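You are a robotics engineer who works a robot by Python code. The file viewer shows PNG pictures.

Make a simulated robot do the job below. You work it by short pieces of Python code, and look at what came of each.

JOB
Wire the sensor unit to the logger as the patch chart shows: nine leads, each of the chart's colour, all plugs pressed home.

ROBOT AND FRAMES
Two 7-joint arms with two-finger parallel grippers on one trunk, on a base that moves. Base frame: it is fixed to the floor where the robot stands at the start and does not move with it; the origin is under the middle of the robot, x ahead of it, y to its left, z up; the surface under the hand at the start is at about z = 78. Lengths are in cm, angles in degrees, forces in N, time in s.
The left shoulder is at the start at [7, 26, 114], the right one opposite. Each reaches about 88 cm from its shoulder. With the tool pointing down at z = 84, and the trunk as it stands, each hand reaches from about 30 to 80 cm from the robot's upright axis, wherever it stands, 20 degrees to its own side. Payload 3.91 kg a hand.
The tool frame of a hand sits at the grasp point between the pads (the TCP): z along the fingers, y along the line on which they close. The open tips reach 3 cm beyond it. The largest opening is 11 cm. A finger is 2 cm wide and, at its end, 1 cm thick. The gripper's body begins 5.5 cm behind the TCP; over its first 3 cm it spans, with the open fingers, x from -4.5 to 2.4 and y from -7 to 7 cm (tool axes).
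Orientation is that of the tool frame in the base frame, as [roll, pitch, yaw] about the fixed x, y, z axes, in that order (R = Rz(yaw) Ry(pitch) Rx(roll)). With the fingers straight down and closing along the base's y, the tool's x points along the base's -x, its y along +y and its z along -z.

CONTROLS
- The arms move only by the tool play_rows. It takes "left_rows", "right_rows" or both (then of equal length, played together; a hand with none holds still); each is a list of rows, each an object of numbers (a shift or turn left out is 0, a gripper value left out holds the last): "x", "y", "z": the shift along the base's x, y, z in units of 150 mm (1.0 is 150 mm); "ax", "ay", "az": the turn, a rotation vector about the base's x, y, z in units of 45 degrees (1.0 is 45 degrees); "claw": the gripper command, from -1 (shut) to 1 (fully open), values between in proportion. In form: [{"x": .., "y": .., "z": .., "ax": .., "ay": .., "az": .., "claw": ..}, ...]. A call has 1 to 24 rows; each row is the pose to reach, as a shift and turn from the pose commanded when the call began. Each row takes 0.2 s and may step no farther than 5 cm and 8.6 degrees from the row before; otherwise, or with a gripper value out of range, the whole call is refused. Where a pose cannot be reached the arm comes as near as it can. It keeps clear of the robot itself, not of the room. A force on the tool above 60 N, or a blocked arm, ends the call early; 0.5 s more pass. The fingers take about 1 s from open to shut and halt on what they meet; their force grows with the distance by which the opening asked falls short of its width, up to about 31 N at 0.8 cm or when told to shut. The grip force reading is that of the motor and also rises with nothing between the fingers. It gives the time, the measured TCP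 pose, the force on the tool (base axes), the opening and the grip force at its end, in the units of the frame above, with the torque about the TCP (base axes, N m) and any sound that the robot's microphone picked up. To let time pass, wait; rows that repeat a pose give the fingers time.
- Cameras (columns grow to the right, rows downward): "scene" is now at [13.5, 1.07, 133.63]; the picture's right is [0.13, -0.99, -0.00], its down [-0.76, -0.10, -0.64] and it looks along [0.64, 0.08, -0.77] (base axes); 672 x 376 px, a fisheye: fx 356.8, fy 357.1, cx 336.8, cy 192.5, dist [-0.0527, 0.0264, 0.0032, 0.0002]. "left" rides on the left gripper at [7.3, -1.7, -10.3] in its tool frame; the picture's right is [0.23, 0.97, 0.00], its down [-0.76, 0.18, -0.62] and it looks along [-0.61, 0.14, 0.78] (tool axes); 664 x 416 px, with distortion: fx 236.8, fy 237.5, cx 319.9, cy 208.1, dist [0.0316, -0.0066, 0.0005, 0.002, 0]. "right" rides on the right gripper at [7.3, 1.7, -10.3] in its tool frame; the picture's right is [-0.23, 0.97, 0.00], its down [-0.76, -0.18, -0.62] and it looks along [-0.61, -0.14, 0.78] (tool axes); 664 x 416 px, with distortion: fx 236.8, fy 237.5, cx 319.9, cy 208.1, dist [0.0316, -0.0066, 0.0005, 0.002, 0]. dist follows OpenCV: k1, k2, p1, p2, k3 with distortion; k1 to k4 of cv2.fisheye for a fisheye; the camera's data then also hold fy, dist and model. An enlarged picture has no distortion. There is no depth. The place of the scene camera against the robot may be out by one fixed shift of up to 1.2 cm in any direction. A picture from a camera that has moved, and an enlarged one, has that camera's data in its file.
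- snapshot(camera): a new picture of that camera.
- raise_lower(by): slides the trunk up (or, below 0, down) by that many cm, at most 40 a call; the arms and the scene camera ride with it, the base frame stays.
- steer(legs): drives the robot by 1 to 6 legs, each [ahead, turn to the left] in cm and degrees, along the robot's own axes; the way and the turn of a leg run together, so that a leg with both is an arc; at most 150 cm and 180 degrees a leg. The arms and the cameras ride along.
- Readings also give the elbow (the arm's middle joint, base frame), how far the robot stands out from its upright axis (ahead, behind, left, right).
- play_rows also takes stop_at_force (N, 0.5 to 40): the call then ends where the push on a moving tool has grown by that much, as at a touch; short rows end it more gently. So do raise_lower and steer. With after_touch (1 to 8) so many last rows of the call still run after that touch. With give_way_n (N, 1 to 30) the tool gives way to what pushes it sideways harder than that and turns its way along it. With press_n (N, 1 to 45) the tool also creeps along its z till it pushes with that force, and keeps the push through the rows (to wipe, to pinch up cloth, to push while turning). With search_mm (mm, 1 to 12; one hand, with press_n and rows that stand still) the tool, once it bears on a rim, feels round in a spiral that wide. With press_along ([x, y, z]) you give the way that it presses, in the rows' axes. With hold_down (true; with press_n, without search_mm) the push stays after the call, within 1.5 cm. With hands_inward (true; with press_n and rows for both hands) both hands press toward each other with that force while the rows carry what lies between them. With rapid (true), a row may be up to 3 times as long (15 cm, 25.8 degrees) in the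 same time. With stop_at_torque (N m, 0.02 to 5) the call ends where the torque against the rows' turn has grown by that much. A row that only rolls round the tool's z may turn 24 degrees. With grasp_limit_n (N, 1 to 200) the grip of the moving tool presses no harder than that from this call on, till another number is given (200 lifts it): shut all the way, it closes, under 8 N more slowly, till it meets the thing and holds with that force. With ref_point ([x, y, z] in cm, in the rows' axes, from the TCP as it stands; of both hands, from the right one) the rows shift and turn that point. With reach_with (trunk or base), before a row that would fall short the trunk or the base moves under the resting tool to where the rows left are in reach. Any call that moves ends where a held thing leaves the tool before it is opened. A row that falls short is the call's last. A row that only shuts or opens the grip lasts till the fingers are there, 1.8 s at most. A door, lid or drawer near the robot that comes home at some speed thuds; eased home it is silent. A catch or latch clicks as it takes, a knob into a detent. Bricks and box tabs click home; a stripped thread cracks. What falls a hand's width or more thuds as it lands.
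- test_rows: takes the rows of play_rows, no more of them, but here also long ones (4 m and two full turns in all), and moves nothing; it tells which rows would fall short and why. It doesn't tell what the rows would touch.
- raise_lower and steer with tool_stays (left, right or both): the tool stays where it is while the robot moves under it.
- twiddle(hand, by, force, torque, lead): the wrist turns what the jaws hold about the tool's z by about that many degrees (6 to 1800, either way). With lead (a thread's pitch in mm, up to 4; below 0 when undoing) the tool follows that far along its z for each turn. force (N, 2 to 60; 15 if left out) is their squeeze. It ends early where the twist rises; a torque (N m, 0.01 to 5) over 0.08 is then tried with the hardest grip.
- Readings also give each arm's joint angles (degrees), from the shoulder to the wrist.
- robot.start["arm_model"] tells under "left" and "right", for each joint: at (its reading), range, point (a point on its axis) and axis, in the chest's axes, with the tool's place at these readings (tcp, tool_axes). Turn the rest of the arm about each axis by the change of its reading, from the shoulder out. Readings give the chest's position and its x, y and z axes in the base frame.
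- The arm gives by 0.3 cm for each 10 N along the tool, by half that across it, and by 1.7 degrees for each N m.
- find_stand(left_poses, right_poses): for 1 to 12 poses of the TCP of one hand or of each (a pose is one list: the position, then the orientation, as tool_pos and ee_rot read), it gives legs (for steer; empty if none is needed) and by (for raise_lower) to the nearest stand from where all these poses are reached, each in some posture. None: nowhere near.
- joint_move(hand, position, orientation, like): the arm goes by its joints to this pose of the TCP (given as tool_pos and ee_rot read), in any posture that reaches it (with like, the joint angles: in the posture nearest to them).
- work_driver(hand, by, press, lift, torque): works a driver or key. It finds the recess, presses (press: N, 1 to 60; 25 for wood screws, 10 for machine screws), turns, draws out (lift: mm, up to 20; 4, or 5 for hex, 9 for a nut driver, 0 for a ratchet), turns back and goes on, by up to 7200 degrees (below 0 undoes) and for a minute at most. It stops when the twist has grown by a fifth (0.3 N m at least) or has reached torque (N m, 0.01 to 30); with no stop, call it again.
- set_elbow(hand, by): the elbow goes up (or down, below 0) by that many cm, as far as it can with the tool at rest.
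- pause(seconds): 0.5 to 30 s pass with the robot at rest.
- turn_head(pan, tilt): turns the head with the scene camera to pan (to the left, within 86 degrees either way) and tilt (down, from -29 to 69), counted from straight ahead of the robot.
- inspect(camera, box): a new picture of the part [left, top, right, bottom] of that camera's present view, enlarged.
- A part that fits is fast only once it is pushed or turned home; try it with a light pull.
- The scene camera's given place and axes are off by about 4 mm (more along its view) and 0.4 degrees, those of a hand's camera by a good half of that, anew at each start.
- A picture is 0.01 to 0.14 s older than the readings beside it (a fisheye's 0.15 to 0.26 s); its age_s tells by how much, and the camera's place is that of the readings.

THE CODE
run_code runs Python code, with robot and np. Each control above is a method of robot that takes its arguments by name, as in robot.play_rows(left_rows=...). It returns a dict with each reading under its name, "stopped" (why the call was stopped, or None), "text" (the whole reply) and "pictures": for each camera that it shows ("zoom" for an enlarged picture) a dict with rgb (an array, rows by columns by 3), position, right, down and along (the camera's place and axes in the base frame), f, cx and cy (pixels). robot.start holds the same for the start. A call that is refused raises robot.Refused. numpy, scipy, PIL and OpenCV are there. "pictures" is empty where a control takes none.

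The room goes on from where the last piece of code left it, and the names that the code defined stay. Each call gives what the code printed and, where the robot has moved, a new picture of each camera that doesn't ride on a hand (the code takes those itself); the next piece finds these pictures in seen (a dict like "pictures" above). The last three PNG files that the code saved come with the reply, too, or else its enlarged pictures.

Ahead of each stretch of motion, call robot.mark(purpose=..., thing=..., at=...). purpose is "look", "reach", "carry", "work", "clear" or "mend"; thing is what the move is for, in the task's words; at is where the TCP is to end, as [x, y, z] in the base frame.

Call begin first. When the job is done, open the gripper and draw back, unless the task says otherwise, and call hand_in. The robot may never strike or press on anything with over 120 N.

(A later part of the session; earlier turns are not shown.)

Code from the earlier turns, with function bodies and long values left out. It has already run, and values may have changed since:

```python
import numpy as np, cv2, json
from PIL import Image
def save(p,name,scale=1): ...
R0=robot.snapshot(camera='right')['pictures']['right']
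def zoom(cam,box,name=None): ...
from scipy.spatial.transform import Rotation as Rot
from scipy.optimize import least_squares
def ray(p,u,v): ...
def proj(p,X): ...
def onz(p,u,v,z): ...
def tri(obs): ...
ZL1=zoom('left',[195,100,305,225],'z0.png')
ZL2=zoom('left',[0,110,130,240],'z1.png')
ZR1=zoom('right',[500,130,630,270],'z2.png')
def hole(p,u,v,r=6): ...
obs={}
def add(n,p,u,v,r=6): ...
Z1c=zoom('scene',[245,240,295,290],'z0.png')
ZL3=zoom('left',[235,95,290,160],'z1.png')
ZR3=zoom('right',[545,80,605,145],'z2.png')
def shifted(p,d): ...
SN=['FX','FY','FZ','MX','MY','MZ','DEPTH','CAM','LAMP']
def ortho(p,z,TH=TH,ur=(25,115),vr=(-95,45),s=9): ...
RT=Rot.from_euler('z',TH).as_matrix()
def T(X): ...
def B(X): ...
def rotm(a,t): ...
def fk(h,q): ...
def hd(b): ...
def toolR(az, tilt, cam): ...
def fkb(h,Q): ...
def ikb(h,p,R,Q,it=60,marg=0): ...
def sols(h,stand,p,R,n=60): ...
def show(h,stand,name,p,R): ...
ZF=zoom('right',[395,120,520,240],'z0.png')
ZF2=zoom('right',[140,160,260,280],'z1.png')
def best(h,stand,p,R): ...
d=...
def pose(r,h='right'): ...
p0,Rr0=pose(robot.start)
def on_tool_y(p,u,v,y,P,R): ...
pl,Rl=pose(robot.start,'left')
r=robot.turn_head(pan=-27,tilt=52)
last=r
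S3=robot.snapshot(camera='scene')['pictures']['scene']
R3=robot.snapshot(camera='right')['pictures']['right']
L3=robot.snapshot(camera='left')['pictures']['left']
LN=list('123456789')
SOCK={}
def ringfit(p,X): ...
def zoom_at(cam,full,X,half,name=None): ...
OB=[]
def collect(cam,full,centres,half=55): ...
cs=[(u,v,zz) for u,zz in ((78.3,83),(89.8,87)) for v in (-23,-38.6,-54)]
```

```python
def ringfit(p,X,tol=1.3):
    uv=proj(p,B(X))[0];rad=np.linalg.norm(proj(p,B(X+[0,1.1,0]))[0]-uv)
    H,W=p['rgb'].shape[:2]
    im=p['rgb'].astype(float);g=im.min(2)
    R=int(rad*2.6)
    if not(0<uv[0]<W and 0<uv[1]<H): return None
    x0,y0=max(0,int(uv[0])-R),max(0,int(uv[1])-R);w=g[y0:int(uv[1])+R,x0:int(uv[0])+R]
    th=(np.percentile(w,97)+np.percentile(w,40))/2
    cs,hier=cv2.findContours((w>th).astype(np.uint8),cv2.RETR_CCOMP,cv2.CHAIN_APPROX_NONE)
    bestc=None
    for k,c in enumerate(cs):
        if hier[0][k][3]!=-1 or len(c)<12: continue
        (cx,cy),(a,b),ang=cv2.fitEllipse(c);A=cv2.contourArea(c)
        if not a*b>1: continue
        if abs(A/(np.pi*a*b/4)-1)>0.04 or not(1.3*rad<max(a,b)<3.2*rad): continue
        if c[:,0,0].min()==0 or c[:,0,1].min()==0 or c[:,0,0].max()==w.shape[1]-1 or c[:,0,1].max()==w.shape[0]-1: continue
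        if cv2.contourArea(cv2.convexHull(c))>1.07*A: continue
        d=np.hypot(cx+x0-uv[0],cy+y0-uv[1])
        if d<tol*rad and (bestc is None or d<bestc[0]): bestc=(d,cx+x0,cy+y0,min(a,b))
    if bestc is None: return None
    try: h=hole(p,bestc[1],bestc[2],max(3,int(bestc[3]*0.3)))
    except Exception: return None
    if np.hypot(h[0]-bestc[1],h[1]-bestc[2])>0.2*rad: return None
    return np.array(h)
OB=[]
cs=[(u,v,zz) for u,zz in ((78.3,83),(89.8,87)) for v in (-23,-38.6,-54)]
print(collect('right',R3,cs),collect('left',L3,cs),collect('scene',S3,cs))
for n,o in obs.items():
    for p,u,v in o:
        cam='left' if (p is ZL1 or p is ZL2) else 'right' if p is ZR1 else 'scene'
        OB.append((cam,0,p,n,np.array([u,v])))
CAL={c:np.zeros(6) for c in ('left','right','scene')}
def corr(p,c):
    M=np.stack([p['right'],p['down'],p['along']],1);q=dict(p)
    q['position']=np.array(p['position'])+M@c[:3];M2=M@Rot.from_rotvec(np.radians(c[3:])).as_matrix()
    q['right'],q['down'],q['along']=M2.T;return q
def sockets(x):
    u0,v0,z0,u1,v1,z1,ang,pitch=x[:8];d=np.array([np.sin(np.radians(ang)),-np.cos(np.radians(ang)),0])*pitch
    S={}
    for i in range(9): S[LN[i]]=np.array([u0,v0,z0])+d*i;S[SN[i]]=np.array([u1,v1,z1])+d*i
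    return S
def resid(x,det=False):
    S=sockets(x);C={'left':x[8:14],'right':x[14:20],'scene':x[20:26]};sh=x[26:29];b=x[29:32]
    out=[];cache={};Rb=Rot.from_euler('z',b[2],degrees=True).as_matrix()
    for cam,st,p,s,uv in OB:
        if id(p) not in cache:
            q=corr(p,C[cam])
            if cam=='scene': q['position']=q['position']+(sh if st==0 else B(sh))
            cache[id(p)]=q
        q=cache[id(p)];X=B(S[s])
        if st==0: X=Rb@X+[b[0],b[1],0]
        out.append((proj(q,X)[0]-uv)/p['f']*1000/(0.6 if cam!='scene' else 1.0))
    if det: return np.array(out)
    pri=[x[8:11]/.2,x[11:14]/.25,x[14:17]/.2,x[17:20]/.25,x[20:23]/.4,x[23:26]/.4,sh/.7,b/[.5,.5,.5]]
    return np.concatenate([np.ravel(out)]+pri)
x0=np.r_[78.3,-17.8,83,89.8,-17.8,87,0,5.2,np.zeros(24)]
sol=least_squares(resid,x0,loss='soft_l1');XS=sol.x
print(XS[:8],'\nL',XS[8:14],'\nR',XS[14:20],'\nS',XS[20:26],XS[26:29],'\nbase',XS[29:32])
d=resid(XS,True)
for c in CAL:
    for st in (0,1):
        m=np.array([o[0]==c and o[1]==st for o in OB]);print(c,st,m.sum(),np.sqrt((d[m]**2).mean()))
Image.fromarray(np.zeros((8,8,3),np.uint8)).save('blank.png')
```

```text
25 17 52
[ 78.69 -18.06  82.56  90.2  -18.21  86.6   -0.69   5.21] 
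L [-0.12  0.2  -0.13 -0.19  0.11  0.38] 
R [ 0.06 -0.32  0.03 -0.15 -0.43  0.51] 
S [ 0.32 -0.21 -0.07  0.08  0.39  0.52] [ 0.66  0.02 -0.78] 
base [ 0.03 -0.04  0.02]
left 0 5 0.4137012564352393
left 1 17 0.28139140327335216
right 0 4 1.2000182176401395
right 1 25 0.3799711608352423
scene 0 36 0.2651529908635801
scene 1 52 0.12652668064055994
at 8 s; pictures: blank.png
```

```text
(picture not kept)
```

```python
def setcal(x):
    global SOCK,SH
    CAL['left'],CAL['right'],CAL['scene']=x[8:14],x[14:20],x[20:26];SH=B(x[26:29]);SOCK=sockets(x)
setcal(XS)
def cc(p,cam):
    q=corr(p,CAL[cam])
    if cam=='scene': q['position']=q['position']+SH
    return q
def cmask(rgb,col):
    hsv=cv2.cvtColor(rgb.astype(np.uint8),cv2.COLOR_RGB2HSV).astype(int);H,S,V=hsv[...,0],hsv[...,1],hsv[...,2]
    if col=='Y': m=(H>=17)&(H<=32)&(S>165)&(V>50)
    if col=='B': m=(H>=100)&(H<=125)&(S>90)&(V>35)
    if col=='R': m=((H<=6)|(H>=172))&(S>125)&(V>40)
    return m.astype(np.uint8)
DIM=np.array([2.8,1.5,1.5,0.2])
ANG=np.radians(np.arange(0,360,10));DIRS=np.stack([np.cos(ANG),np.sin(ANG)],1)
SG=np.array([[a,b,c] for a in(-1,1) for b in(-1,1) for c in(-1,1)])
def support(q,c,Rp,dim):
    P=B(c+(SG*(dim[:3]/2-dim[3]))@Rp.T);uv=proj(q,P)
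    # local scale of the rounding sphere
    n=B(c)-q['position'];n/=np.linalg.norm(n);e1=np.cross(n,q['down']);e1/=np.linalg.norm(e1);e2=np.cross(n,e1)
    u3=proj(q,np.array([B(c),B(c)+0.1*e1,B(c)+0.1*e2]));J=(u3[1:]-u3[0])/0.1
    return (uv@DIRS.T).max(0)+dim[3]*np.linalg.norm(DIRS@J.T,axis=1)
def blob(q,c,col):
    uv=proj(q,B(c))[0];sc=q['f']/np.dot(B(c)-q['position'],q['along'])
    m=cmask(q['rgb'],col);m=cv2.morphologyEx(m,cv2.MORPH_CLOSE,np.ones((3,3),np.uint8))
    k=max(3,int(sc*0.6)|1);mo=cv2.morphologyEx(m,cv2.MORPH_OPEN,cv2.getStructuringElement(cv2.MORPH_ELLIPSE,(k,k)))
    n,lab,st,ce=cv2.connectedComponentsWithStats(mo)
    ks=[i for i in range(1,n) if st[i,4]>1.2*sc*sc]
    if not ks: return None
    i=min(ks,key=lambda i:np.linalg.norm(ce[i]-uv))
    mm=cv2.dilate((lab==i).astype(np.uint8),np.ones((5,5),np.uint8))&m
    pts=np.argwhere(mm)[:,::-1].astype(float)
    return (pts@DIRS.T).max(0)+0.4,ce[i],sc
def Rz(a): return Rot.from_euler('z',a,degrees=True).as_matrix()
def draw_plug(im,q,c,Rp,dim=None):
    dim=DIM if dim is None else dim
    uv=proj(q,B(c+(SG*dim[:3]/2)@Rp.T))
    for i in range(8):
        for j in range(i):
            if np.abs(SG[i]-SG[j]).sum()==2: cv2.line(im,tuple(np.int32(uv[i]*8)),tuple(np.int32(uv[j]*8)),(0,255,0),1,cv2.LINE_AA,3)
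    a=proj(q,B(np.array([c+Rp[:,0]*dim[0]/2,c+Rp[:,0]*(dim[0]/2+1.4)])))
    cv2.circle(im,tuple(np.int32(a[1]*8)),16,(255,0,255),1,cv2.LINE_AA,3)
    return im
views=[]
c0=np.array([67.8,-18,78.8])
for cam,full,hf in (('right',R3,40),('left',L3,40),('scene',S3,45)):
    z=cc(zoom_at(cam,full,c0,hf),cam);views.append((z,blob(z,c0,'Y')))
for cam,p in (('left',ZL3),('right',ZR3)):
    z=cc(p,cam);views.append((z,blob(z,c0,'Y')))
def rr(x):
    return np.concatenate([(support(z,x[:3]+(x[8+2*k]*T(z['right'])+x[9+2*k]*T(z['down'])),Rz(x[3]),x[4:8])-b[0])/b[2]/0.02 for k,(z,b) in enumerate(views)]+[x[8:]/0.05])
s=least_squares(rr,np.r_[c0,90,DIM,np.zeros(10)],loss='soft_l1');print(s.x,np.abs(s.fun).mean()*0.02)
for k in range(3): Image.fromarray(draw_plug(views[k][0]['rgb'].copy(),views[k][0],s.x[:3],Rz(s.x[3]),s.x[4:8])).save(f'z{k}.png')
```

```text
[ 67.43 -17.63  78.67  89.28   2.75   1.37   1.37   0.2    0.02   0.01   0.01  -0.02   0.     0.04  -0.03  -0.01   0.05   0.06] 0.024430187172505006
at 8 s; pictures: z0.png, z1.png, z2.png
```

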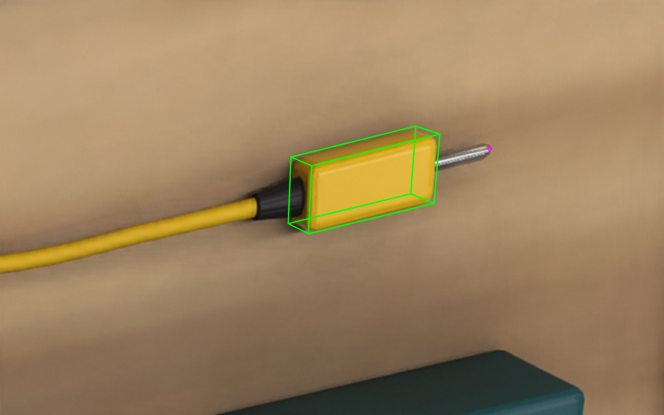

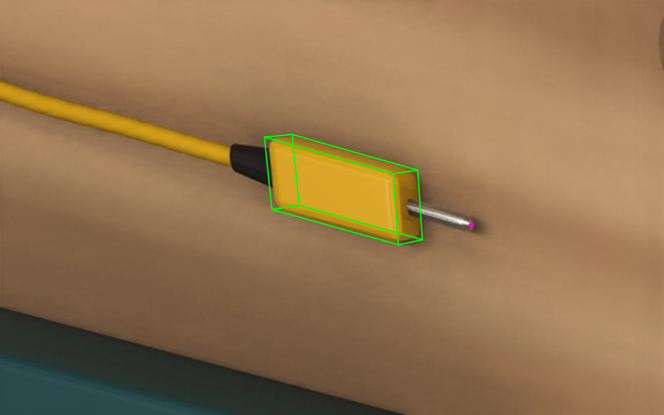

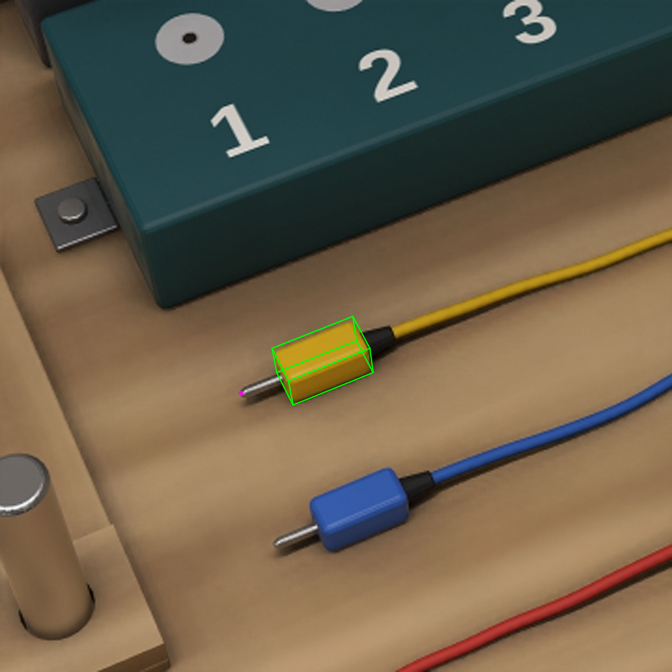

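```python
from scipy.interpolate import PchipInterpolator
DIM=np.array([2.78,1.39,1.39,0.2]);ZT=78.0;TIP=2.5
def cur(h='right'):
    p,R=pose(last,h);return T(p),RT.T@R
def claw(o): return float(np.clip(o/5.5-1,-1,1))
def plan(wps,h='right',vs=4.2,ws=8.0,start=None,slow_end=0.45,nmin=2):
    p0,R0_=cur(h) if start is None else start
    Ps=[p0]+[np.array(w[0],float) for w in wps];Rs=[R0_]
    for w in wps: Rs.append(Rs[-1] if w[1] is None else w[1])
    Rm=Rot.from_matrix(np.array(Rs)).mean()
    rv=np.array([(Rot.from_matrix(R)*Rm.inv()).as_rotvec() for R in Rs]);Ps=np.array(Ps)
    d=[max(np.linalg.norm(Ps[i+1]-Ps[i])/vs,np.degrees((Rot.from_matrix(Rs[i+1]@Rs[i].T)).magnitude())/ws,0.02) for i in range(len(wps))]
    t=np.r_[0,np.cumsum(d)];fp=PchipInterpolator(t,Ps);fr=PchipInterpolator(t,rv)
    tt=np.linspace(0,t[-1],600);PP=fp(tt);RR=Rot.from_rotvec(fr(tt))*Rm
    ds=np.maximum(np.linalg.norm(np.diff(PP,axis=0),axis=1)/vs,np.degrees((RR[1:]*RR[:-1].inv()).magnitude())/ws)+1e-9
    s=np.r_[0,np.cumsum(ds)]
    n=nmin
    while True:
        w=np.ones(n);w[0]=0.55;w[-1]=slow_end
        if n>3: w[-2]=min(1,slow_end+0.35)
        if w.sum()>=s[-1]: break
        n+=1
    ss=np.cumsum(w)/w.sum()*s[-1];ts=np.interp(ss,s,tt)
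    return [(fp(x),(Rot.from_rotvec(fr(x))*Rm).as_matrix()) for x in ts]
def torows(poses,h='right',claws=None,start=None):
    p0,R0_=cur(h) if start is None else start;rows=[]
    for i,(p,R) in enumerate(poses):
        d=B(p-p0)/15;a=B(Rot.from_matrix(R@R0_.T).as_rotvec())/np.radians(45)
        row=dict(x=float(d[0]),y=float(d[1]),z=float(d[2]),ax=float(a[0]),ay=float(a[1]),az=float(a[2]))
        if claws is not None and claws[i] is not None: row['claw']=claws[i]
        rows.append(row)
    return rows
def brief(r,h='right'):
    p,R=cur(h)
    print('t',r['clock'],'stop:',r['stopped'],'| tcp',p,'F',T(r[h+'_contact_force']),'open',r[h+'_opening'],'grip',r[h+'_finger_force'],'\n   q',r[h+'_joint angles'],'elbow',T(r[h+'_elbow']),'chest z',r['chest position'][2])
    std=('clock','left_','right_','trunk travel','robot x','stands out','chest ','head pan')
    for l in r['text'].split('\n'):
        if l.strip() and not l.startswith(std): print('   >>',l)
def play(rows,h='right',**kw):
    global last
    last=robot.play_rows(**{h+'_rows':rows},**kw);brief(last,h);return last
def test(poses,h='right'):
    k=max(1,int(np.ceil(len(poses)/24)));ps=poses[::-1][::k][::-1]
    return robot.test_rows(**{h+'_rows':torows(ps,h)})['text']
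def go(wps,h='right',opening=None,open_from=0.0,kw={},**pk):
    poses=plan(wps,h,**pk);n=len(poses)
    t=test(poses,h)
    if 'every row is in reach' not in t: print('NOT MOVED:',t);return None
    claws=[claw(opening) if opening is not None and i>=open_from*n else None for i in range(n)]
    k=int(np.ceil(n/24));m=int(np.ceil(n/k))
    for i in range(0,n,m):
        r=play(torows(poses[i:i+m],h,claws[i:i+m]),h,**kw)
        if r['stopped']: break
    p,R=cur(h);print('   rows',n,'err',p-poses[-1][0],'%.2f deg'%np.degrees(Rot.from_matrix(R@poses[-1][1].T).magnitude()))
    return r
def grasp_pose(c,az,al,clear=0.12,fa=None):
    R=toolR(az,al,-1);a=np.radians(al)
    Fa=1.05-np.cos(a) if fa is None else fa
    F=np.array([c[0],c[1],ZT+clear+np.sin(a)])+Fa*hd(az)
    return F-TIP*R[:,2],R
def mark(purpose,thing,p): robot.mark(purpose=purpose,thing=thing,at=[float(x) for x in B(p)])
c=s.x[:3];az=s.x[3]
pg,Rg=grasp_pose(c,az,35)
print(cur(),pg)
ps=plan([(pg+[-1,-3,14],toolR(az-10,30,-1)),(pg+[0,0,4],Rg)])
print(len(ps),test(ps+[(pg,Rg)]))
# whole chain to the LAMP socket
Ri=toolR(-15,55,1);pi_=SOCK['LAMP']+[0,0,4]-TIP*Ri[:,2]
print(test([(pg+[0,0,4],Rg),(pg,Rg),(pg+[0,-5,14],Rg),(np.array([76,-42,100]),toolR(40,45,1)),(pi_,Ri),(pi_-[0,0,3],Ri)]))
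```

```text
(array([ 63.26, -38.62, 121.29]), array([[-1.  , -0.01, -0.  ],
       [-0.01,  1.  ,  0.  ],
       [ 0.  ,  0.  , -1.  ]])) [ 67.42 -18.84  80.74]
15 every row is in reach
right hand would fall short: row 4, 5 (row 4: joint 5, 7 at its end (1 is at the shoulder); short by 5.7 cm and 62.0 degrees; another posture of the arm reaches the last pose; with reach_with the robot looks for a place from which the rows are in reach)
at 8 s; pictures: scene
```

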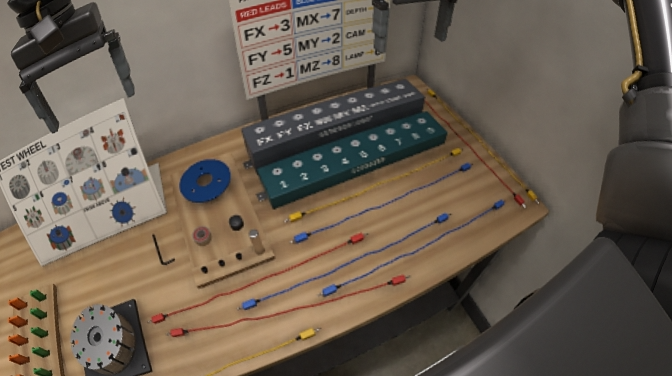

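```python
def slerp(Ra,Rb,f): return Rot.from_rotvec(Rot.from_matrix(Rb@Ra.T).as_rotvec()*f).as_matrix()@Ra
for azi in (-25,-15,0):
    Ri=toolR(azi,55,1);pi_=SOCK['LAMP']+[0,0,4]-TIP*Ri[:,2]
    print(np.degrees(Rot.from_matrix(Ri@Rg.T).magnitude()),test([(pg+[0,0,4],Rg),(pg,Rg),(pg+[0,-2,8],Rg),(np.array([74,-38,100]),slerp(Rg,Ri,.5)),(pi_,Ri),(pi_-[0,0,3],Ri)]))
```

```text
107.12139757206148 every row is in reach
112.12723783446097 every row is in reach
120.41622029665197 every row is in reach
at 8 s; pictures: scene
```

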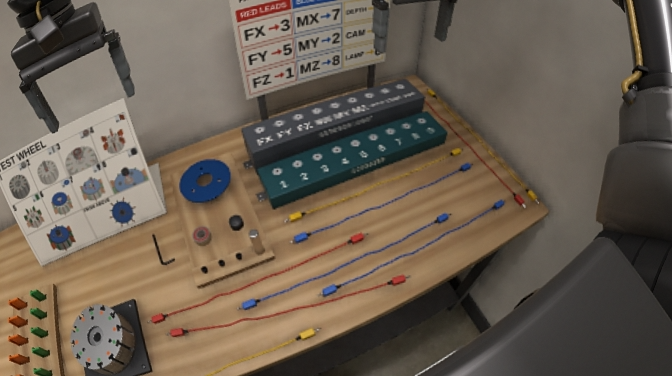

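```python
mark('reach','yellow lead, first plug',pg)
go([(pg+[-0.7,-3,15],slerp(cur()[1],Rg,0.8)),(pg+[0,0,4],Rg)],opening=3.6)
def snap(cam,name=None,scale=2):
    p=robot.snapshot(camera=cam)['pictures'][cam]
    if name: save(p,name,scale)
    return p
R4=snap('right','r.png');S4=snap('scene')
z=cc(zoom_at('right',R4,c,70),'right')
Image.fromarray(draw_plug(z['rgb'].copy(),z,c,Rz(az))).save('z0.png')
zs=zoom_at('scene',S4,c+[0,-8,6],70,'z1.png')
```

```text
t 11.5 stop: None | tcp [ 67.24 -19.03  84.69] F [-0.51  0.04 -0.5 ] open 3.61 grip 0.1 
   q [84.1, 32.9, -122.8, 82.2, -24.9, 20.3, 56.8] elbow [ 50.55 -45.58 120.91] chest z 125.83
   >> right joints allow a turn about the tool's z of: [130.0, -240.0]
   rows 14 err [-0.17 -0.19 -0.05] 0.33 deg
at 12 s; pictures: scene, r.png, z0.png, z1.png
```

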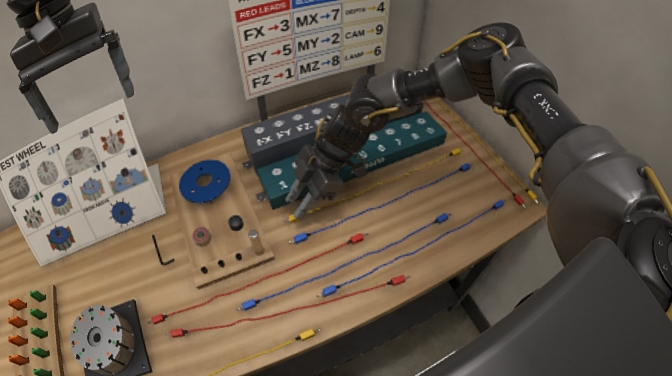

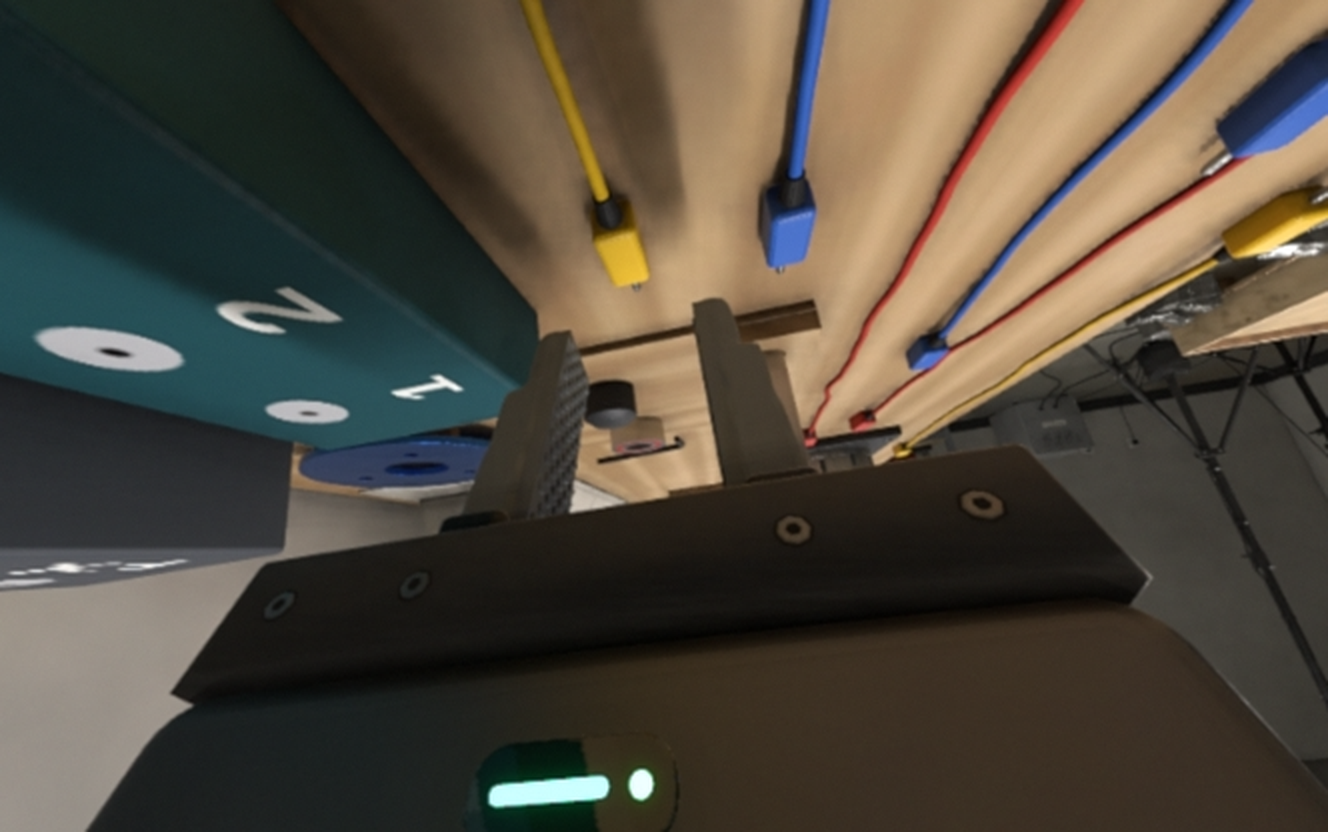

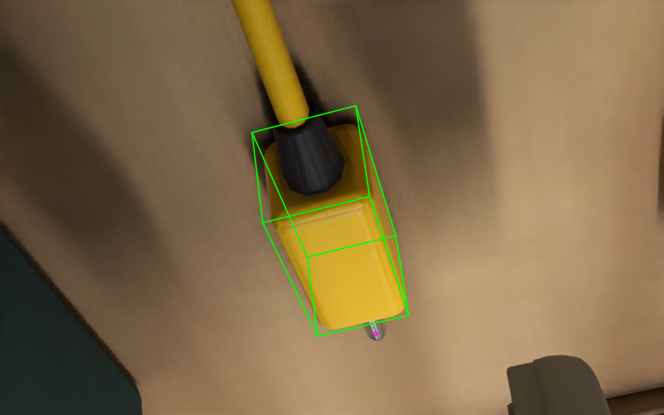

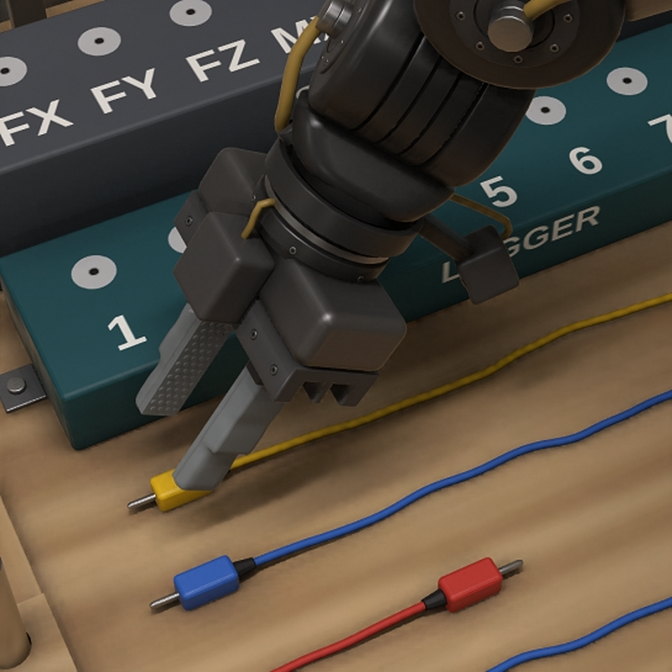

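```python
def ringfit2(p,X):
    # seek the dark hole near its predicted place, check for a light ring round it
    uv=proj(p,B(X))[0];H,W=p['rgb'].shape[:2]
    th=np.linspace(0,2*np.pi,24,endpoint=False);circ=np.stack([np.cos(th),np.sin(th),0*th],1)
    ring=proj(p,B(X+0.7*circ))-uv;hl=proj(p,B(X+0.1*circ))-uv
    g=cv2.GaussianBlur(p['rgb'].astype(np.float32).min(2),(0,0),1.0);rad=np.linalg.norm(ring,axis=1).max()
    if not(2*rad<uv[0]<W-2*rad and 1.5*rad<uv[1]<H-1.5*rad): return None
    R=int(rad*0.9);dx,dy=np.meshgrid(np.arange(-R,R+1),np.arange(-R,R+1))
    def smp(off): return np.array([cv2.remap(g,(uv[0]+dx+o[0]).astype(np.float32),(uv[1]+dy+o[1]).astype(np.float32),cv2.INTER_LINEAR) for o in off])
    a=np.percentile(smp(ring),10,axis=0);b=smp(hl).mean(0);sc=a-b
    i=np.unravel_index(np.argmax(sc),sc.shape)
    if sc[i]<0.45*a[i] or a[i]<50: return None
    u,v=uv[0]+dx[i],uv[1]+dy[i]
    mask=np.zeros((H,W),np.uint8);cv2.fillPoly(mask,[np.int32(ring*0.55+[u,v])],1)
    w=np.clip(0.75*a[i]-g,0,None)*mask;yy,xx=np.mgrid[:H,:W]
    return np.array([(w*xx).sum()/w.sum(),(w*yy).sum()/w.sum()])
def addobs(cam,full,names,half=55):
    fc=cc(full,cam);got=[]
    for s_ in names:
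        uv=proj(fc,B(SOCK[s_]))[0]
        if np.dot(B(SOCK[s_])-fc['position'],fc['along'])<3 or not(5<uv[0]<full['rgb'].shape[1]-5 and 5<uv[1]<full['rgb'].shape[0]-5): continue
        z=zoom_at(cam,fc,SOCK[s_],half);uv=ringfit2(cc(z,cam),SOCK[s_])
        if uv is not None:
            q=cc(z,cam);e=T(onz(q,*uv,SOCK[s_][2]))-SOCK[s_];got.append((cam,1,z,s_,uv));print('  socket',s_,'seen off by',e[:2])
    return got
def recal():
    global XS
    sol=least_squares(resid,XS,loss='soft_l1');XS=sol.x;setcal(XS)
    print(XS[:8],'\nL',XS[8:14],'R',XS[14:20],'\nS',XS[20:26],XS[26:29])
OB+=addobs('right',R4,['1','2'],70);recal()
def fitflat(q,c,az,col):
    b=blob(q,np.array([c[0],c[1],ZT+0.7]),col)
    if b is None: return None
    c1=T(onz(q,*b[1],ZT+0.7))
    f=lambda x:(support(q,np.array([x[0],x[1],ZT+0.7]),Rz(x[2]),DIM)-b[0])/b[2]/0.03
    s=least_squares(f,np.r_[c1[:2],az],loss='soft_l1')
    return np.array([s.x[0],s.x[1],ZT+0.7]),s.x[2],np.abs(s.fun).mean()*0.03
z=cc(zoom_at('right',R4,c,70),'right');print(fitflat(z,c,az,'Y'))
Image.fromarray(draw_plug(z['rgb'].copy(),z,c,Rz(az))).save('z0.png')
```

```text
socket 1 seen off by [-0.34 -0.16]
  socket 2 seen off by [-0.37 -0.03]
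[ 78.65 -17.9   82.46  90.2  -18.05  86.49  -0.68   5.22] 
L [ 0.12  0.27 -0.2  -0.12  0.13  0.38] R [ 0.18 -0.24 -0.08  0.01 -0.47  0.48] 
S [ 0.27 -0.29 -0.06  0.04  0.38  0.51] [ 0.4   0.17 -0.69]
(array([ 67.45, -16.59,  78.7 ]), np.float64(92.39136040495887), np.float64(0.20959140199495588))
at 12 s; pictures: z0.png
```

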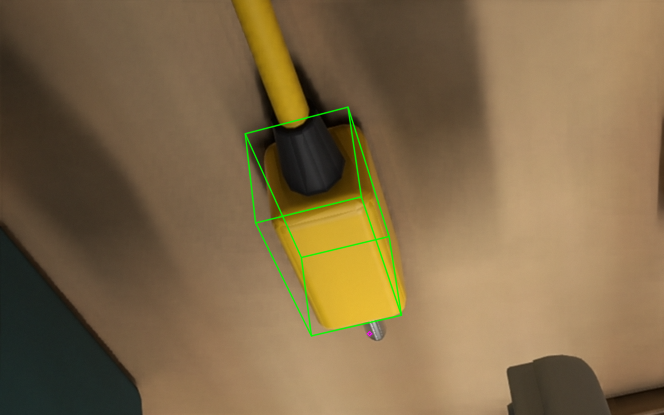

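```python
hsv=cv2.cvtColor(z['rgb'].astype(np.uint8),cv2.COLOR_RGB2HSV)
for uv in [(350,150),(272,165),(340,260),(285,235),(365,170),(200,200),(420,150),(245,120),(300,150),(275,90)]: print(uv,z['rgb'][uv[1],uv[0]],hsv[uv[1],uv[0]])
m=cmask(z['rgb'],'Y');Image.fromarray(m*255).save('z0.png')
raw=[('right',zoom_at('right',R4,c,70)),('left',ZL3),('right',ZR3),('scene',Z1c)]
```

```text
(350, 150) [81 53  5] [ 19 239  81]
(272, 165) [80 54  7] [ 19 233  80]
(340, 260) [219 176  50] [ 22 197 219]
(285, 235) [182 144  26] [ 23 219 182]
(365, 170) [113  79   9] [ 20 235 113]
(200, 200) [125 101  75] [ 16 102 125]
(420, 150) [103  82  58] [ 16 111 103]
(245, 120) [104  84  63] [ 15 101 104]
(300, 150) [46 45 45] [ 0  6 46]
(275, 90) [161 126  18] [ 23 226 161]
at 12 s; pictures: z0.png
```

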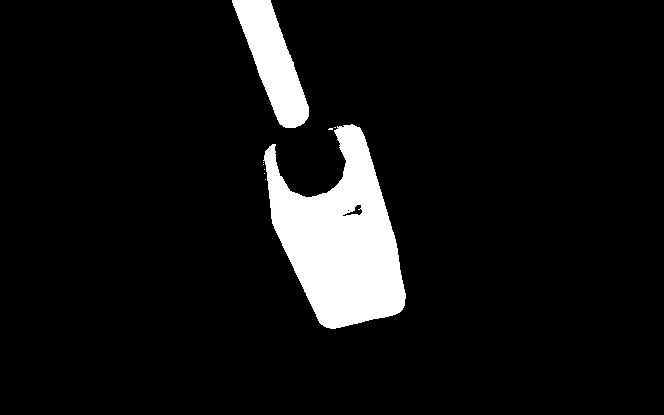

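```python
def blob2(q,c,Rp,col,grow=0.25):
    sc=q['f']/np.dot(B(c)-q['position'],q['along'])
    m=cmask(q['rgb'],col);m=cv2.morphologyEx(m,cv2.MORPH_OPEN,np.ones((3,3),np.uint8))
    uv=proj(q,B(c+(SG*(DIM[:3]/2+grow))@Rp.T));hm=np.zeros_like(m);cv2.fillConvexPoly(hm,cv2.convexHull(np.int32(uv)),1)
    n,lab,st,ce=cv2.connectedComponentsWithStats(m&hm)
    if n<2: return None
    i=1+np.argmax(st[1:,4]);pts=np.argwhere(lab==i)[:,::-1].astype(float)
    return (pts@DIRS.T).max(0)+0.4,ce[i],sc
def fitplug(qs,c,az,col,freez=False,find=True):
    x=np.r_[c[:2],ZT+0.7,az]
    if find:
        b=blob(qs[0],x[:3],col)
        if b is not None and np.linalg.norm(T(onz(qs[0],*b[1],x[2]))-x[:3])>1.2: x[:3]=T(onz(qs[0],*b[1],x[2]))
    for grow in (0.7,0.3,0.2):
        bs=[blob2(q,x[:3],Rz(x[3]),col,grow) for q in qs]
        f=lambda x:np.concatenate([(support(q,x[:3],Rz(x[3]),DIM)-b[0])/b[2]/0.03 for q,b in zip(qs,bs) if b is not None]+[[(x[2]-ZT-0.7)/(1 if freez else 0.001)]])
        s=least_squares(f,x,loss='soft_l1');x=s.x
    print('  plug',x,'resid %.3f'%(np.abs(s.fun).mean()*0.03))
    return x[:3],x[3]
qs=[cc(p,cam) for cam,p in raw]
c,az=fitplug(qs,c,az,'Y',freez=True)
fitplug(qs[:1],c,az,'Y',freez=True);fitplug(qs[:1],c,az,'Y');fitplug(qs[1:],c,az,'Y',freez=True)
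Image.fromarray(draw_plug(qs[0]['rgb'].copy(),qs[0],c,Rz(az))).save('z0.png')
```

```text
plug [ 67.41 -17.39  78.61  89.24] resid 0.061
  plug [ 67.34 -17.27  78.46  89.29] resid 0.009
  plug [ 67.3  -17.55  78.7   88.82] resid 0.025
  plug [ 67.45 -17.4   78.61  89.86] resid 0.056
at 12 s; pictures: z0.png
```

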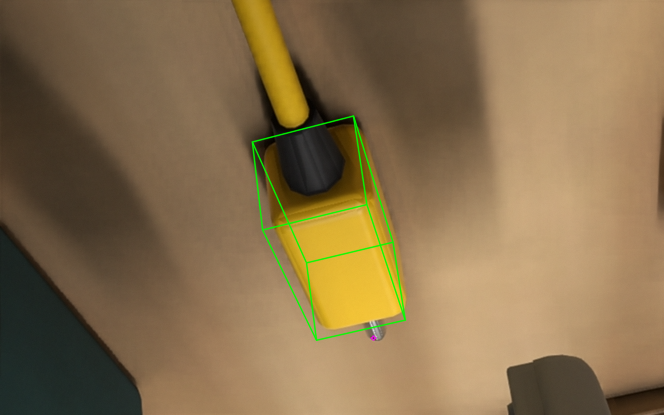

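```python
ZT=77.9
c=np.array([67.36,-17.35,78.6]);az=89.3
pg,Rg=grasp_pose(c,az,35)
mark('reach','yellow lead, first plug',pg)
def descend_and_close(pg,Rg,op_mid=2.6):
    p0,R0_=cur()
    poses=[(np.r_[pg[:2]+(p0-pg)[:2]*max(0,f*2-1),pg[2]+(p0[2]-pg[2])*f],slerp(Rg,R0_,max(0,f*2-1))) for f in (0.72,0.4,0.17,0.05,0,0)]
    poses+=[(pg,Rg)]*2
    return play(torows(poses,claws=[None]*6+[-1,-1]))
r=descend_and_close(pg,Rg)
print('err',cur()[0]-pg)
R5=snap('right','r.png')
z5=zoom_at('right',R5,c,70,'z0.png')
```

```text
t 13.6 stop: None | tcp [ 67.25 -18.52  81.06] F [-4.13 -2.61  8.1 ] open 1.29 grip 30.9 
   q [79.2, 30.4, -122.4, 76.3, -23.1, 21.3, 54.9] elbow [ 50.88 -43.8  117.87] chest z 125.87
   >> right joints allow a turn about the tool's z of: [150.0, -240.0]
err [-0.1   0.03  0.42]
at 14 s; pictures: scene, r.png, z0.png
```

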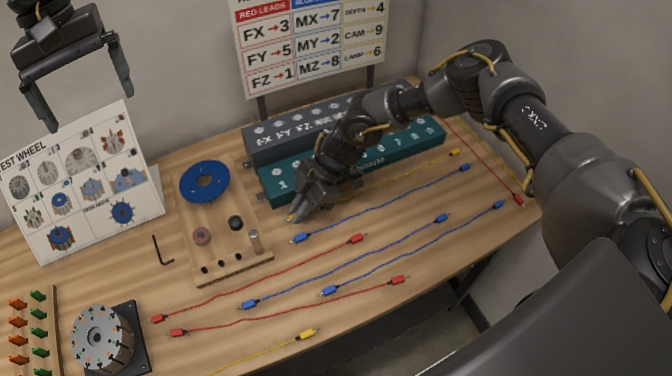

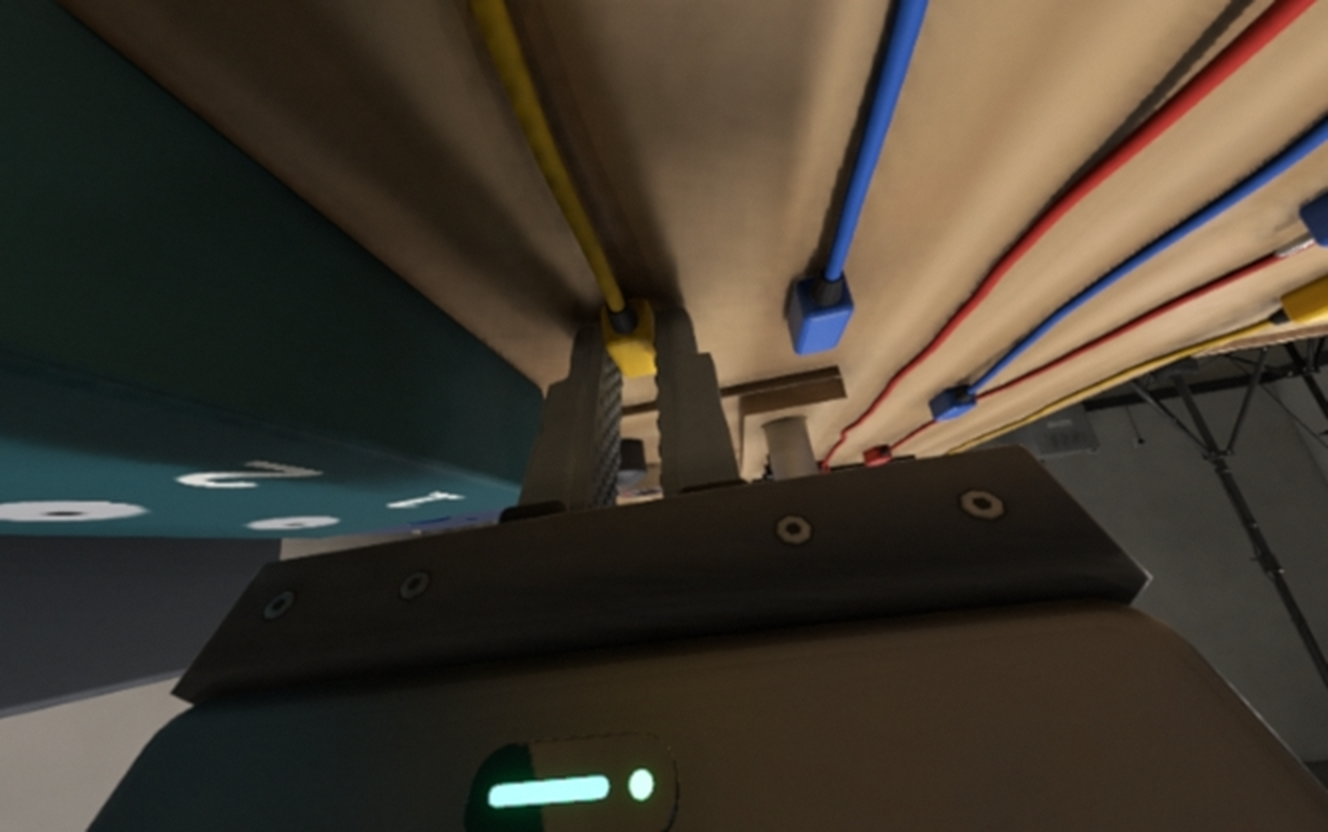

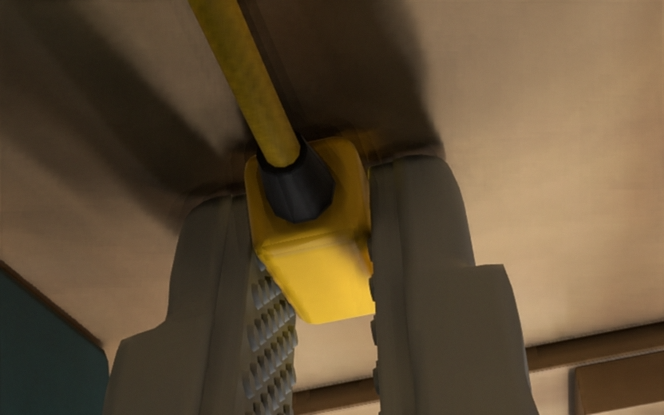

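```python
p,R=cur();print('torque',T(last['right_ft_torque']),'F',T(last['right_contact_force']))
q=cc(z5,'right')
def fitheld(q,c0,R0_,col,verbose=True):
    # plug between the pads: free in position, and in pitch about the closing axis
    p,R=cur();x=np.zeros(4)
    def pl(x): return c0+R@x[:3],rotm(R[:,1],np.radians(x[3]))@R0_
    for grow in (0.5,0.25,0.15):
        b=blob2(q,*pl(x),col,grow)
        f=lambda x:np.r_[(support(q,*pl(x),DIM)-b[0])/b[2]/0.02,x[:3]/0.5,x[3]/5]
        s=least_squares(f,x,loss='cauchy');x=s.x
    c,Rp=pl(x)
    if verbose: print('  in hand: centre',R.T@(c-p),'pin dir',R.T@Rp[:,0],'shift',x,'resid %.3f'%(np.median(np.abs(s.fun))*0.02))
    return c,Rp
c1,Rp=fitheld(q,c,Rz(az),'Y');print(c1)
Image.fromarray(draw_plug(q['rgb'].copy(),q,c1,Rp)).save('z0.png')
for uv,y in [((371,166),0.65),((244,195),-0.65)]: print(on_tool_y(q,*uv,y,*pose(last)))
L5=snap('left');zl=cc(zoom_at('left',L5,c,40),'left');Image.fromarray(draw_plug(zl['rgb'].copy(),zl,c1,Rp)).save('z1.png')
S5=snap('scene');zs=cc(zoom_at('scene',S5,c,25),'scene')
im=draw_plug(zs['rgb'].copy(),zs,c1,Rp)
for tz,colr in ((2.5,(255,0,0)),(3.0,(0,255,255))):
    uv=proj(zs,B(np.array([p+R@[xx,yy,tz] for xx,yy in ((1,0.65),(-1,0.65),(-1,1.65),(1,1.65))])));cv2.polylines(im,[np.int32(uv)],True,colr,1)
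Image.fromarray(im).save('z2.png')
```

```text
torque [0.   0.09 0.03] F [-4.13 -2.61  8.1 ]
  in hand: centre [ 0.58 -0.08  2.28] pin dir [-0.77  0.    0.64] shift [ 0.12  0.01 -0.41  4.45] resid 0.009
[ 67.34 -17.68  78.86]
[1.17 0.65 2.7 ]
[ 1.99 -0.65  1.  ]
at 14 s; pictures: z0.png, z1.png, z2.png
```

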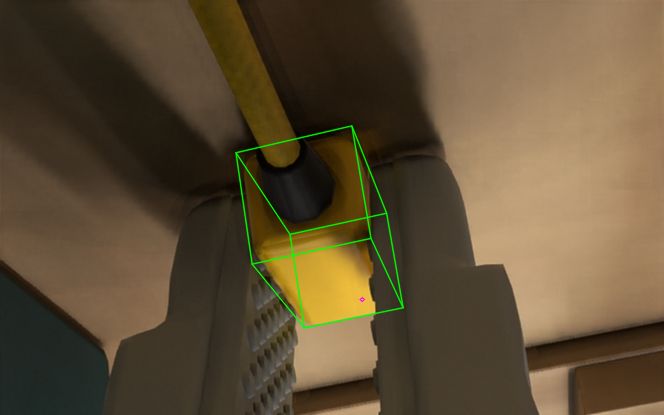

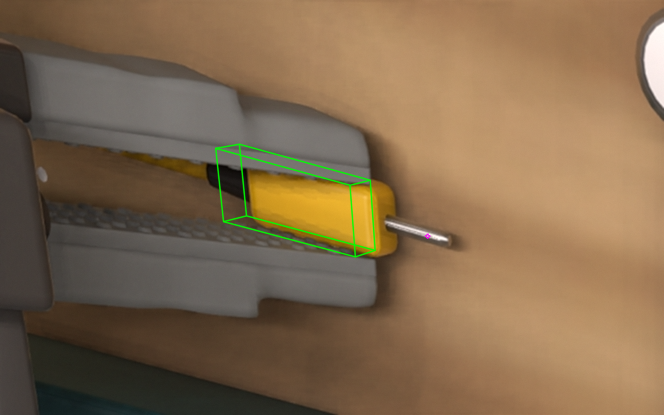

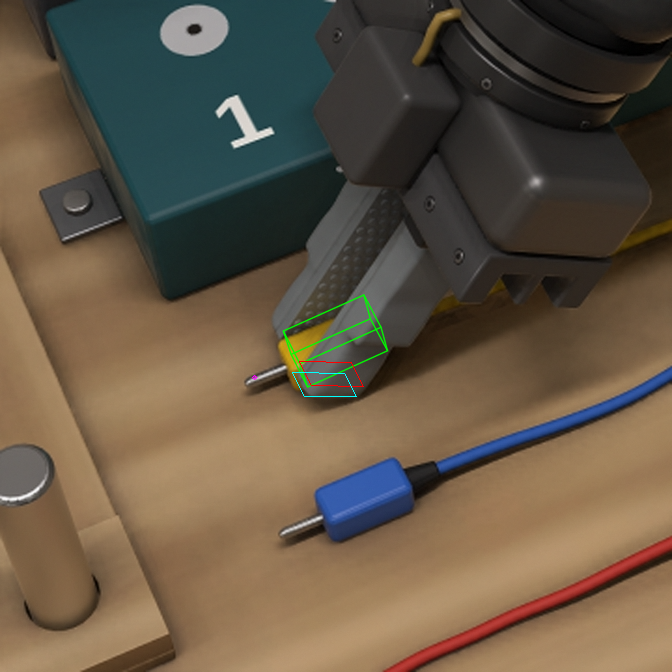

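```python
TIP=3.0;ZT=78.0
print('pin tip',T(onz(zl,455,242,78.7)),'pin base',T(onz(zl,388,224,78.7)))
print('finger corners',T(onz(zl,371,170,79.15)),T(onz(zl,376,265,79.15)))
X,e=tri([(zl,455,242),(zs,246,385)]);print('tip',T(X),e)
print('model corner',p+R@[-1,0.65,3.0],'lower',p+R@[1,0.65,3.0])
```

```text
pin tip [ 67.34 -14.26  78.7 ] pin base [ 67.35 -15.75  78.7 ]
finger corners [ 66.31 -15.86  79.15] [ 68.16 -15.91  79.15]
tip [ 67.47 -14.54  78.18] [0.08836732449155757, 0.08836732449155127]
model corner [ 66.64 -15.96  79.18] lower [ 66.61 -17.6   78.03]
at 14 s; pictures: none, as the robot has not moved
```

```python
p,R=cur()
mark('mend','yellow lead, grip farther from the pin',p+[0,-0.42,0.1])
d1=B([0.05,-0.05,0.5])/15;d2=B([0.05,-0.42,0.52])/15
rows=[dict(x=0,y=0,z=0.3/15,claw=claw(2.3)),dict(x=d1[0],y=d1[1],z=d1[2]),dict(x=d2[0],y=d2[1],z=d2[2]),dict(x=d2[0],y=d2[1],z=d2[2]),dict(x=d2[0],y=d2[1],z=d2[2],claw=-1)]
play(rows)
p,R=cur()
L5=snap('left');zl=cc(zoom_at('left',L5,c,40,'z1.png'),'left')
R5=snap('right');q=cc(zoom_at('right',R5,c,70,'z0.png'),'right')
print('model corner',p+R@[-1,0.65,3.0],'lower',p+R@[1,0.65,3.0])
```

```text
t 15.3 stop: None | tcp [ 67.61 -18.83  81.3 ] F [-0.77  0.21  1.7 ] open 1.29 grip 30.5 
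   q [79.7, 30.6, -122.4, 76.4, -23.9, 21.6, 54.9] elbow [ 51.16 -43.83 118.14] chest z 125.92
   >> right joints allow a turn about the tool's z of: [150.0, -240.0]
model corner [ 66.99 -16.28  79.41] lower [ 66.96 -17.93  78.27]
at 15 s; pictures: scene, z1.png, z0.png
```

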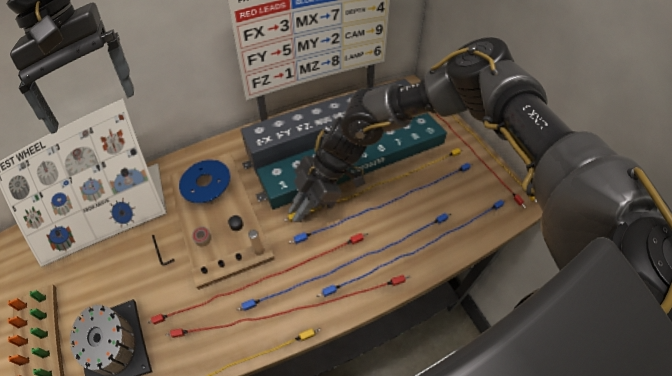

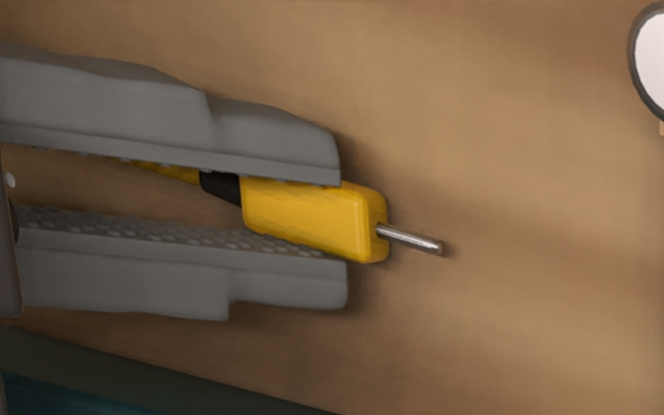

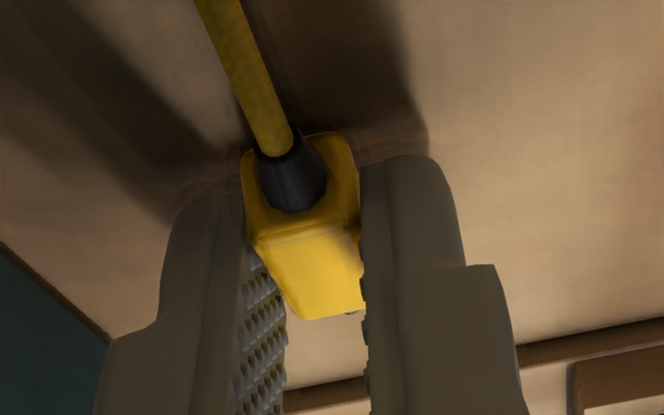

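```python
tipw=T(onz(zl,443,248,78.7));print('tip',tipw)
p,R=cur()
HELD=dict(col='Y')
def set_held(c,pin):
    p,R=cur();t=R.T@(c-p);t[1]=0;a=R.T@pin;a[1]=0;a/=np.linalg.norm(a)
    HELD['c']=t;HELD['a']=a;print('  held centre',t,'pin',a,'phi %.1f'%np.degrees(np.arccos(a[2])))
set_held(np.array([p[0],tipw[1]-2.85,78.7]),hd(89.3))
def insert_pose(s,az,h):
    # hand pose with the pin's tip h above socket s, pin straight down
    phi=np.degrees(np.arctan2(-HELD['a'][0],HELD['a'][2]));R=toolR(az,phi,1)
    return SOCK[s]+[0,0,h]-R@(HELD['c']+2.8*HELD['a']),R
pi_,Ri=insert_pose('LAMP',-15,1.2);print(pi_,Ri@HELD['a'])
mark('carry','yellow lead to LAMP',insert_pose('LAMP',-15,-1.4)[0])
go([(p+[0,-1,7],R),(np.array([74,-38,97]),slerp(R,Ri,.55)),(pi_+[-1.5,1.5,4],Ri),(pi_,Ri)])
R6=snap('right','r.png');S6=snap('scene');L6=snap('left')
z6=zoom_at('right',cc(R6,'right'),SOCK['LAMP']+[0,0,2],70,'z0.png')
zoom_at('scene',S6,np.array([75,-50,88.]),110,'z1.png');
```

```text
tip [ 67.61 -14.59  78.7 ]
  held centre [0.34 0.   2.93] pin [-0.82  0.    0.57] phi 55.2
[ 87.19 -59.17  91.88] [-0.  0. -1.]
t 19.8 stop: None | tcp [ 86.58 -59.1   92.08] F [0.03 0.1  0.2 ] open 1.28 grip 31.1 
   q [80.8, 45.4, -122.3, 50.7, -7.1, -11.3, -58.6] elbow [ 45.85 -52.33 119.52] chest z 126.15
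   >> right joints allow a turn about the tool's z of: [360.0, -130.0]
   rows 19 err [-0.61  0.07  0.2 ] 0.25 deg
at 20 s; pictures: scene, r.png, z0.png, z1.png
```

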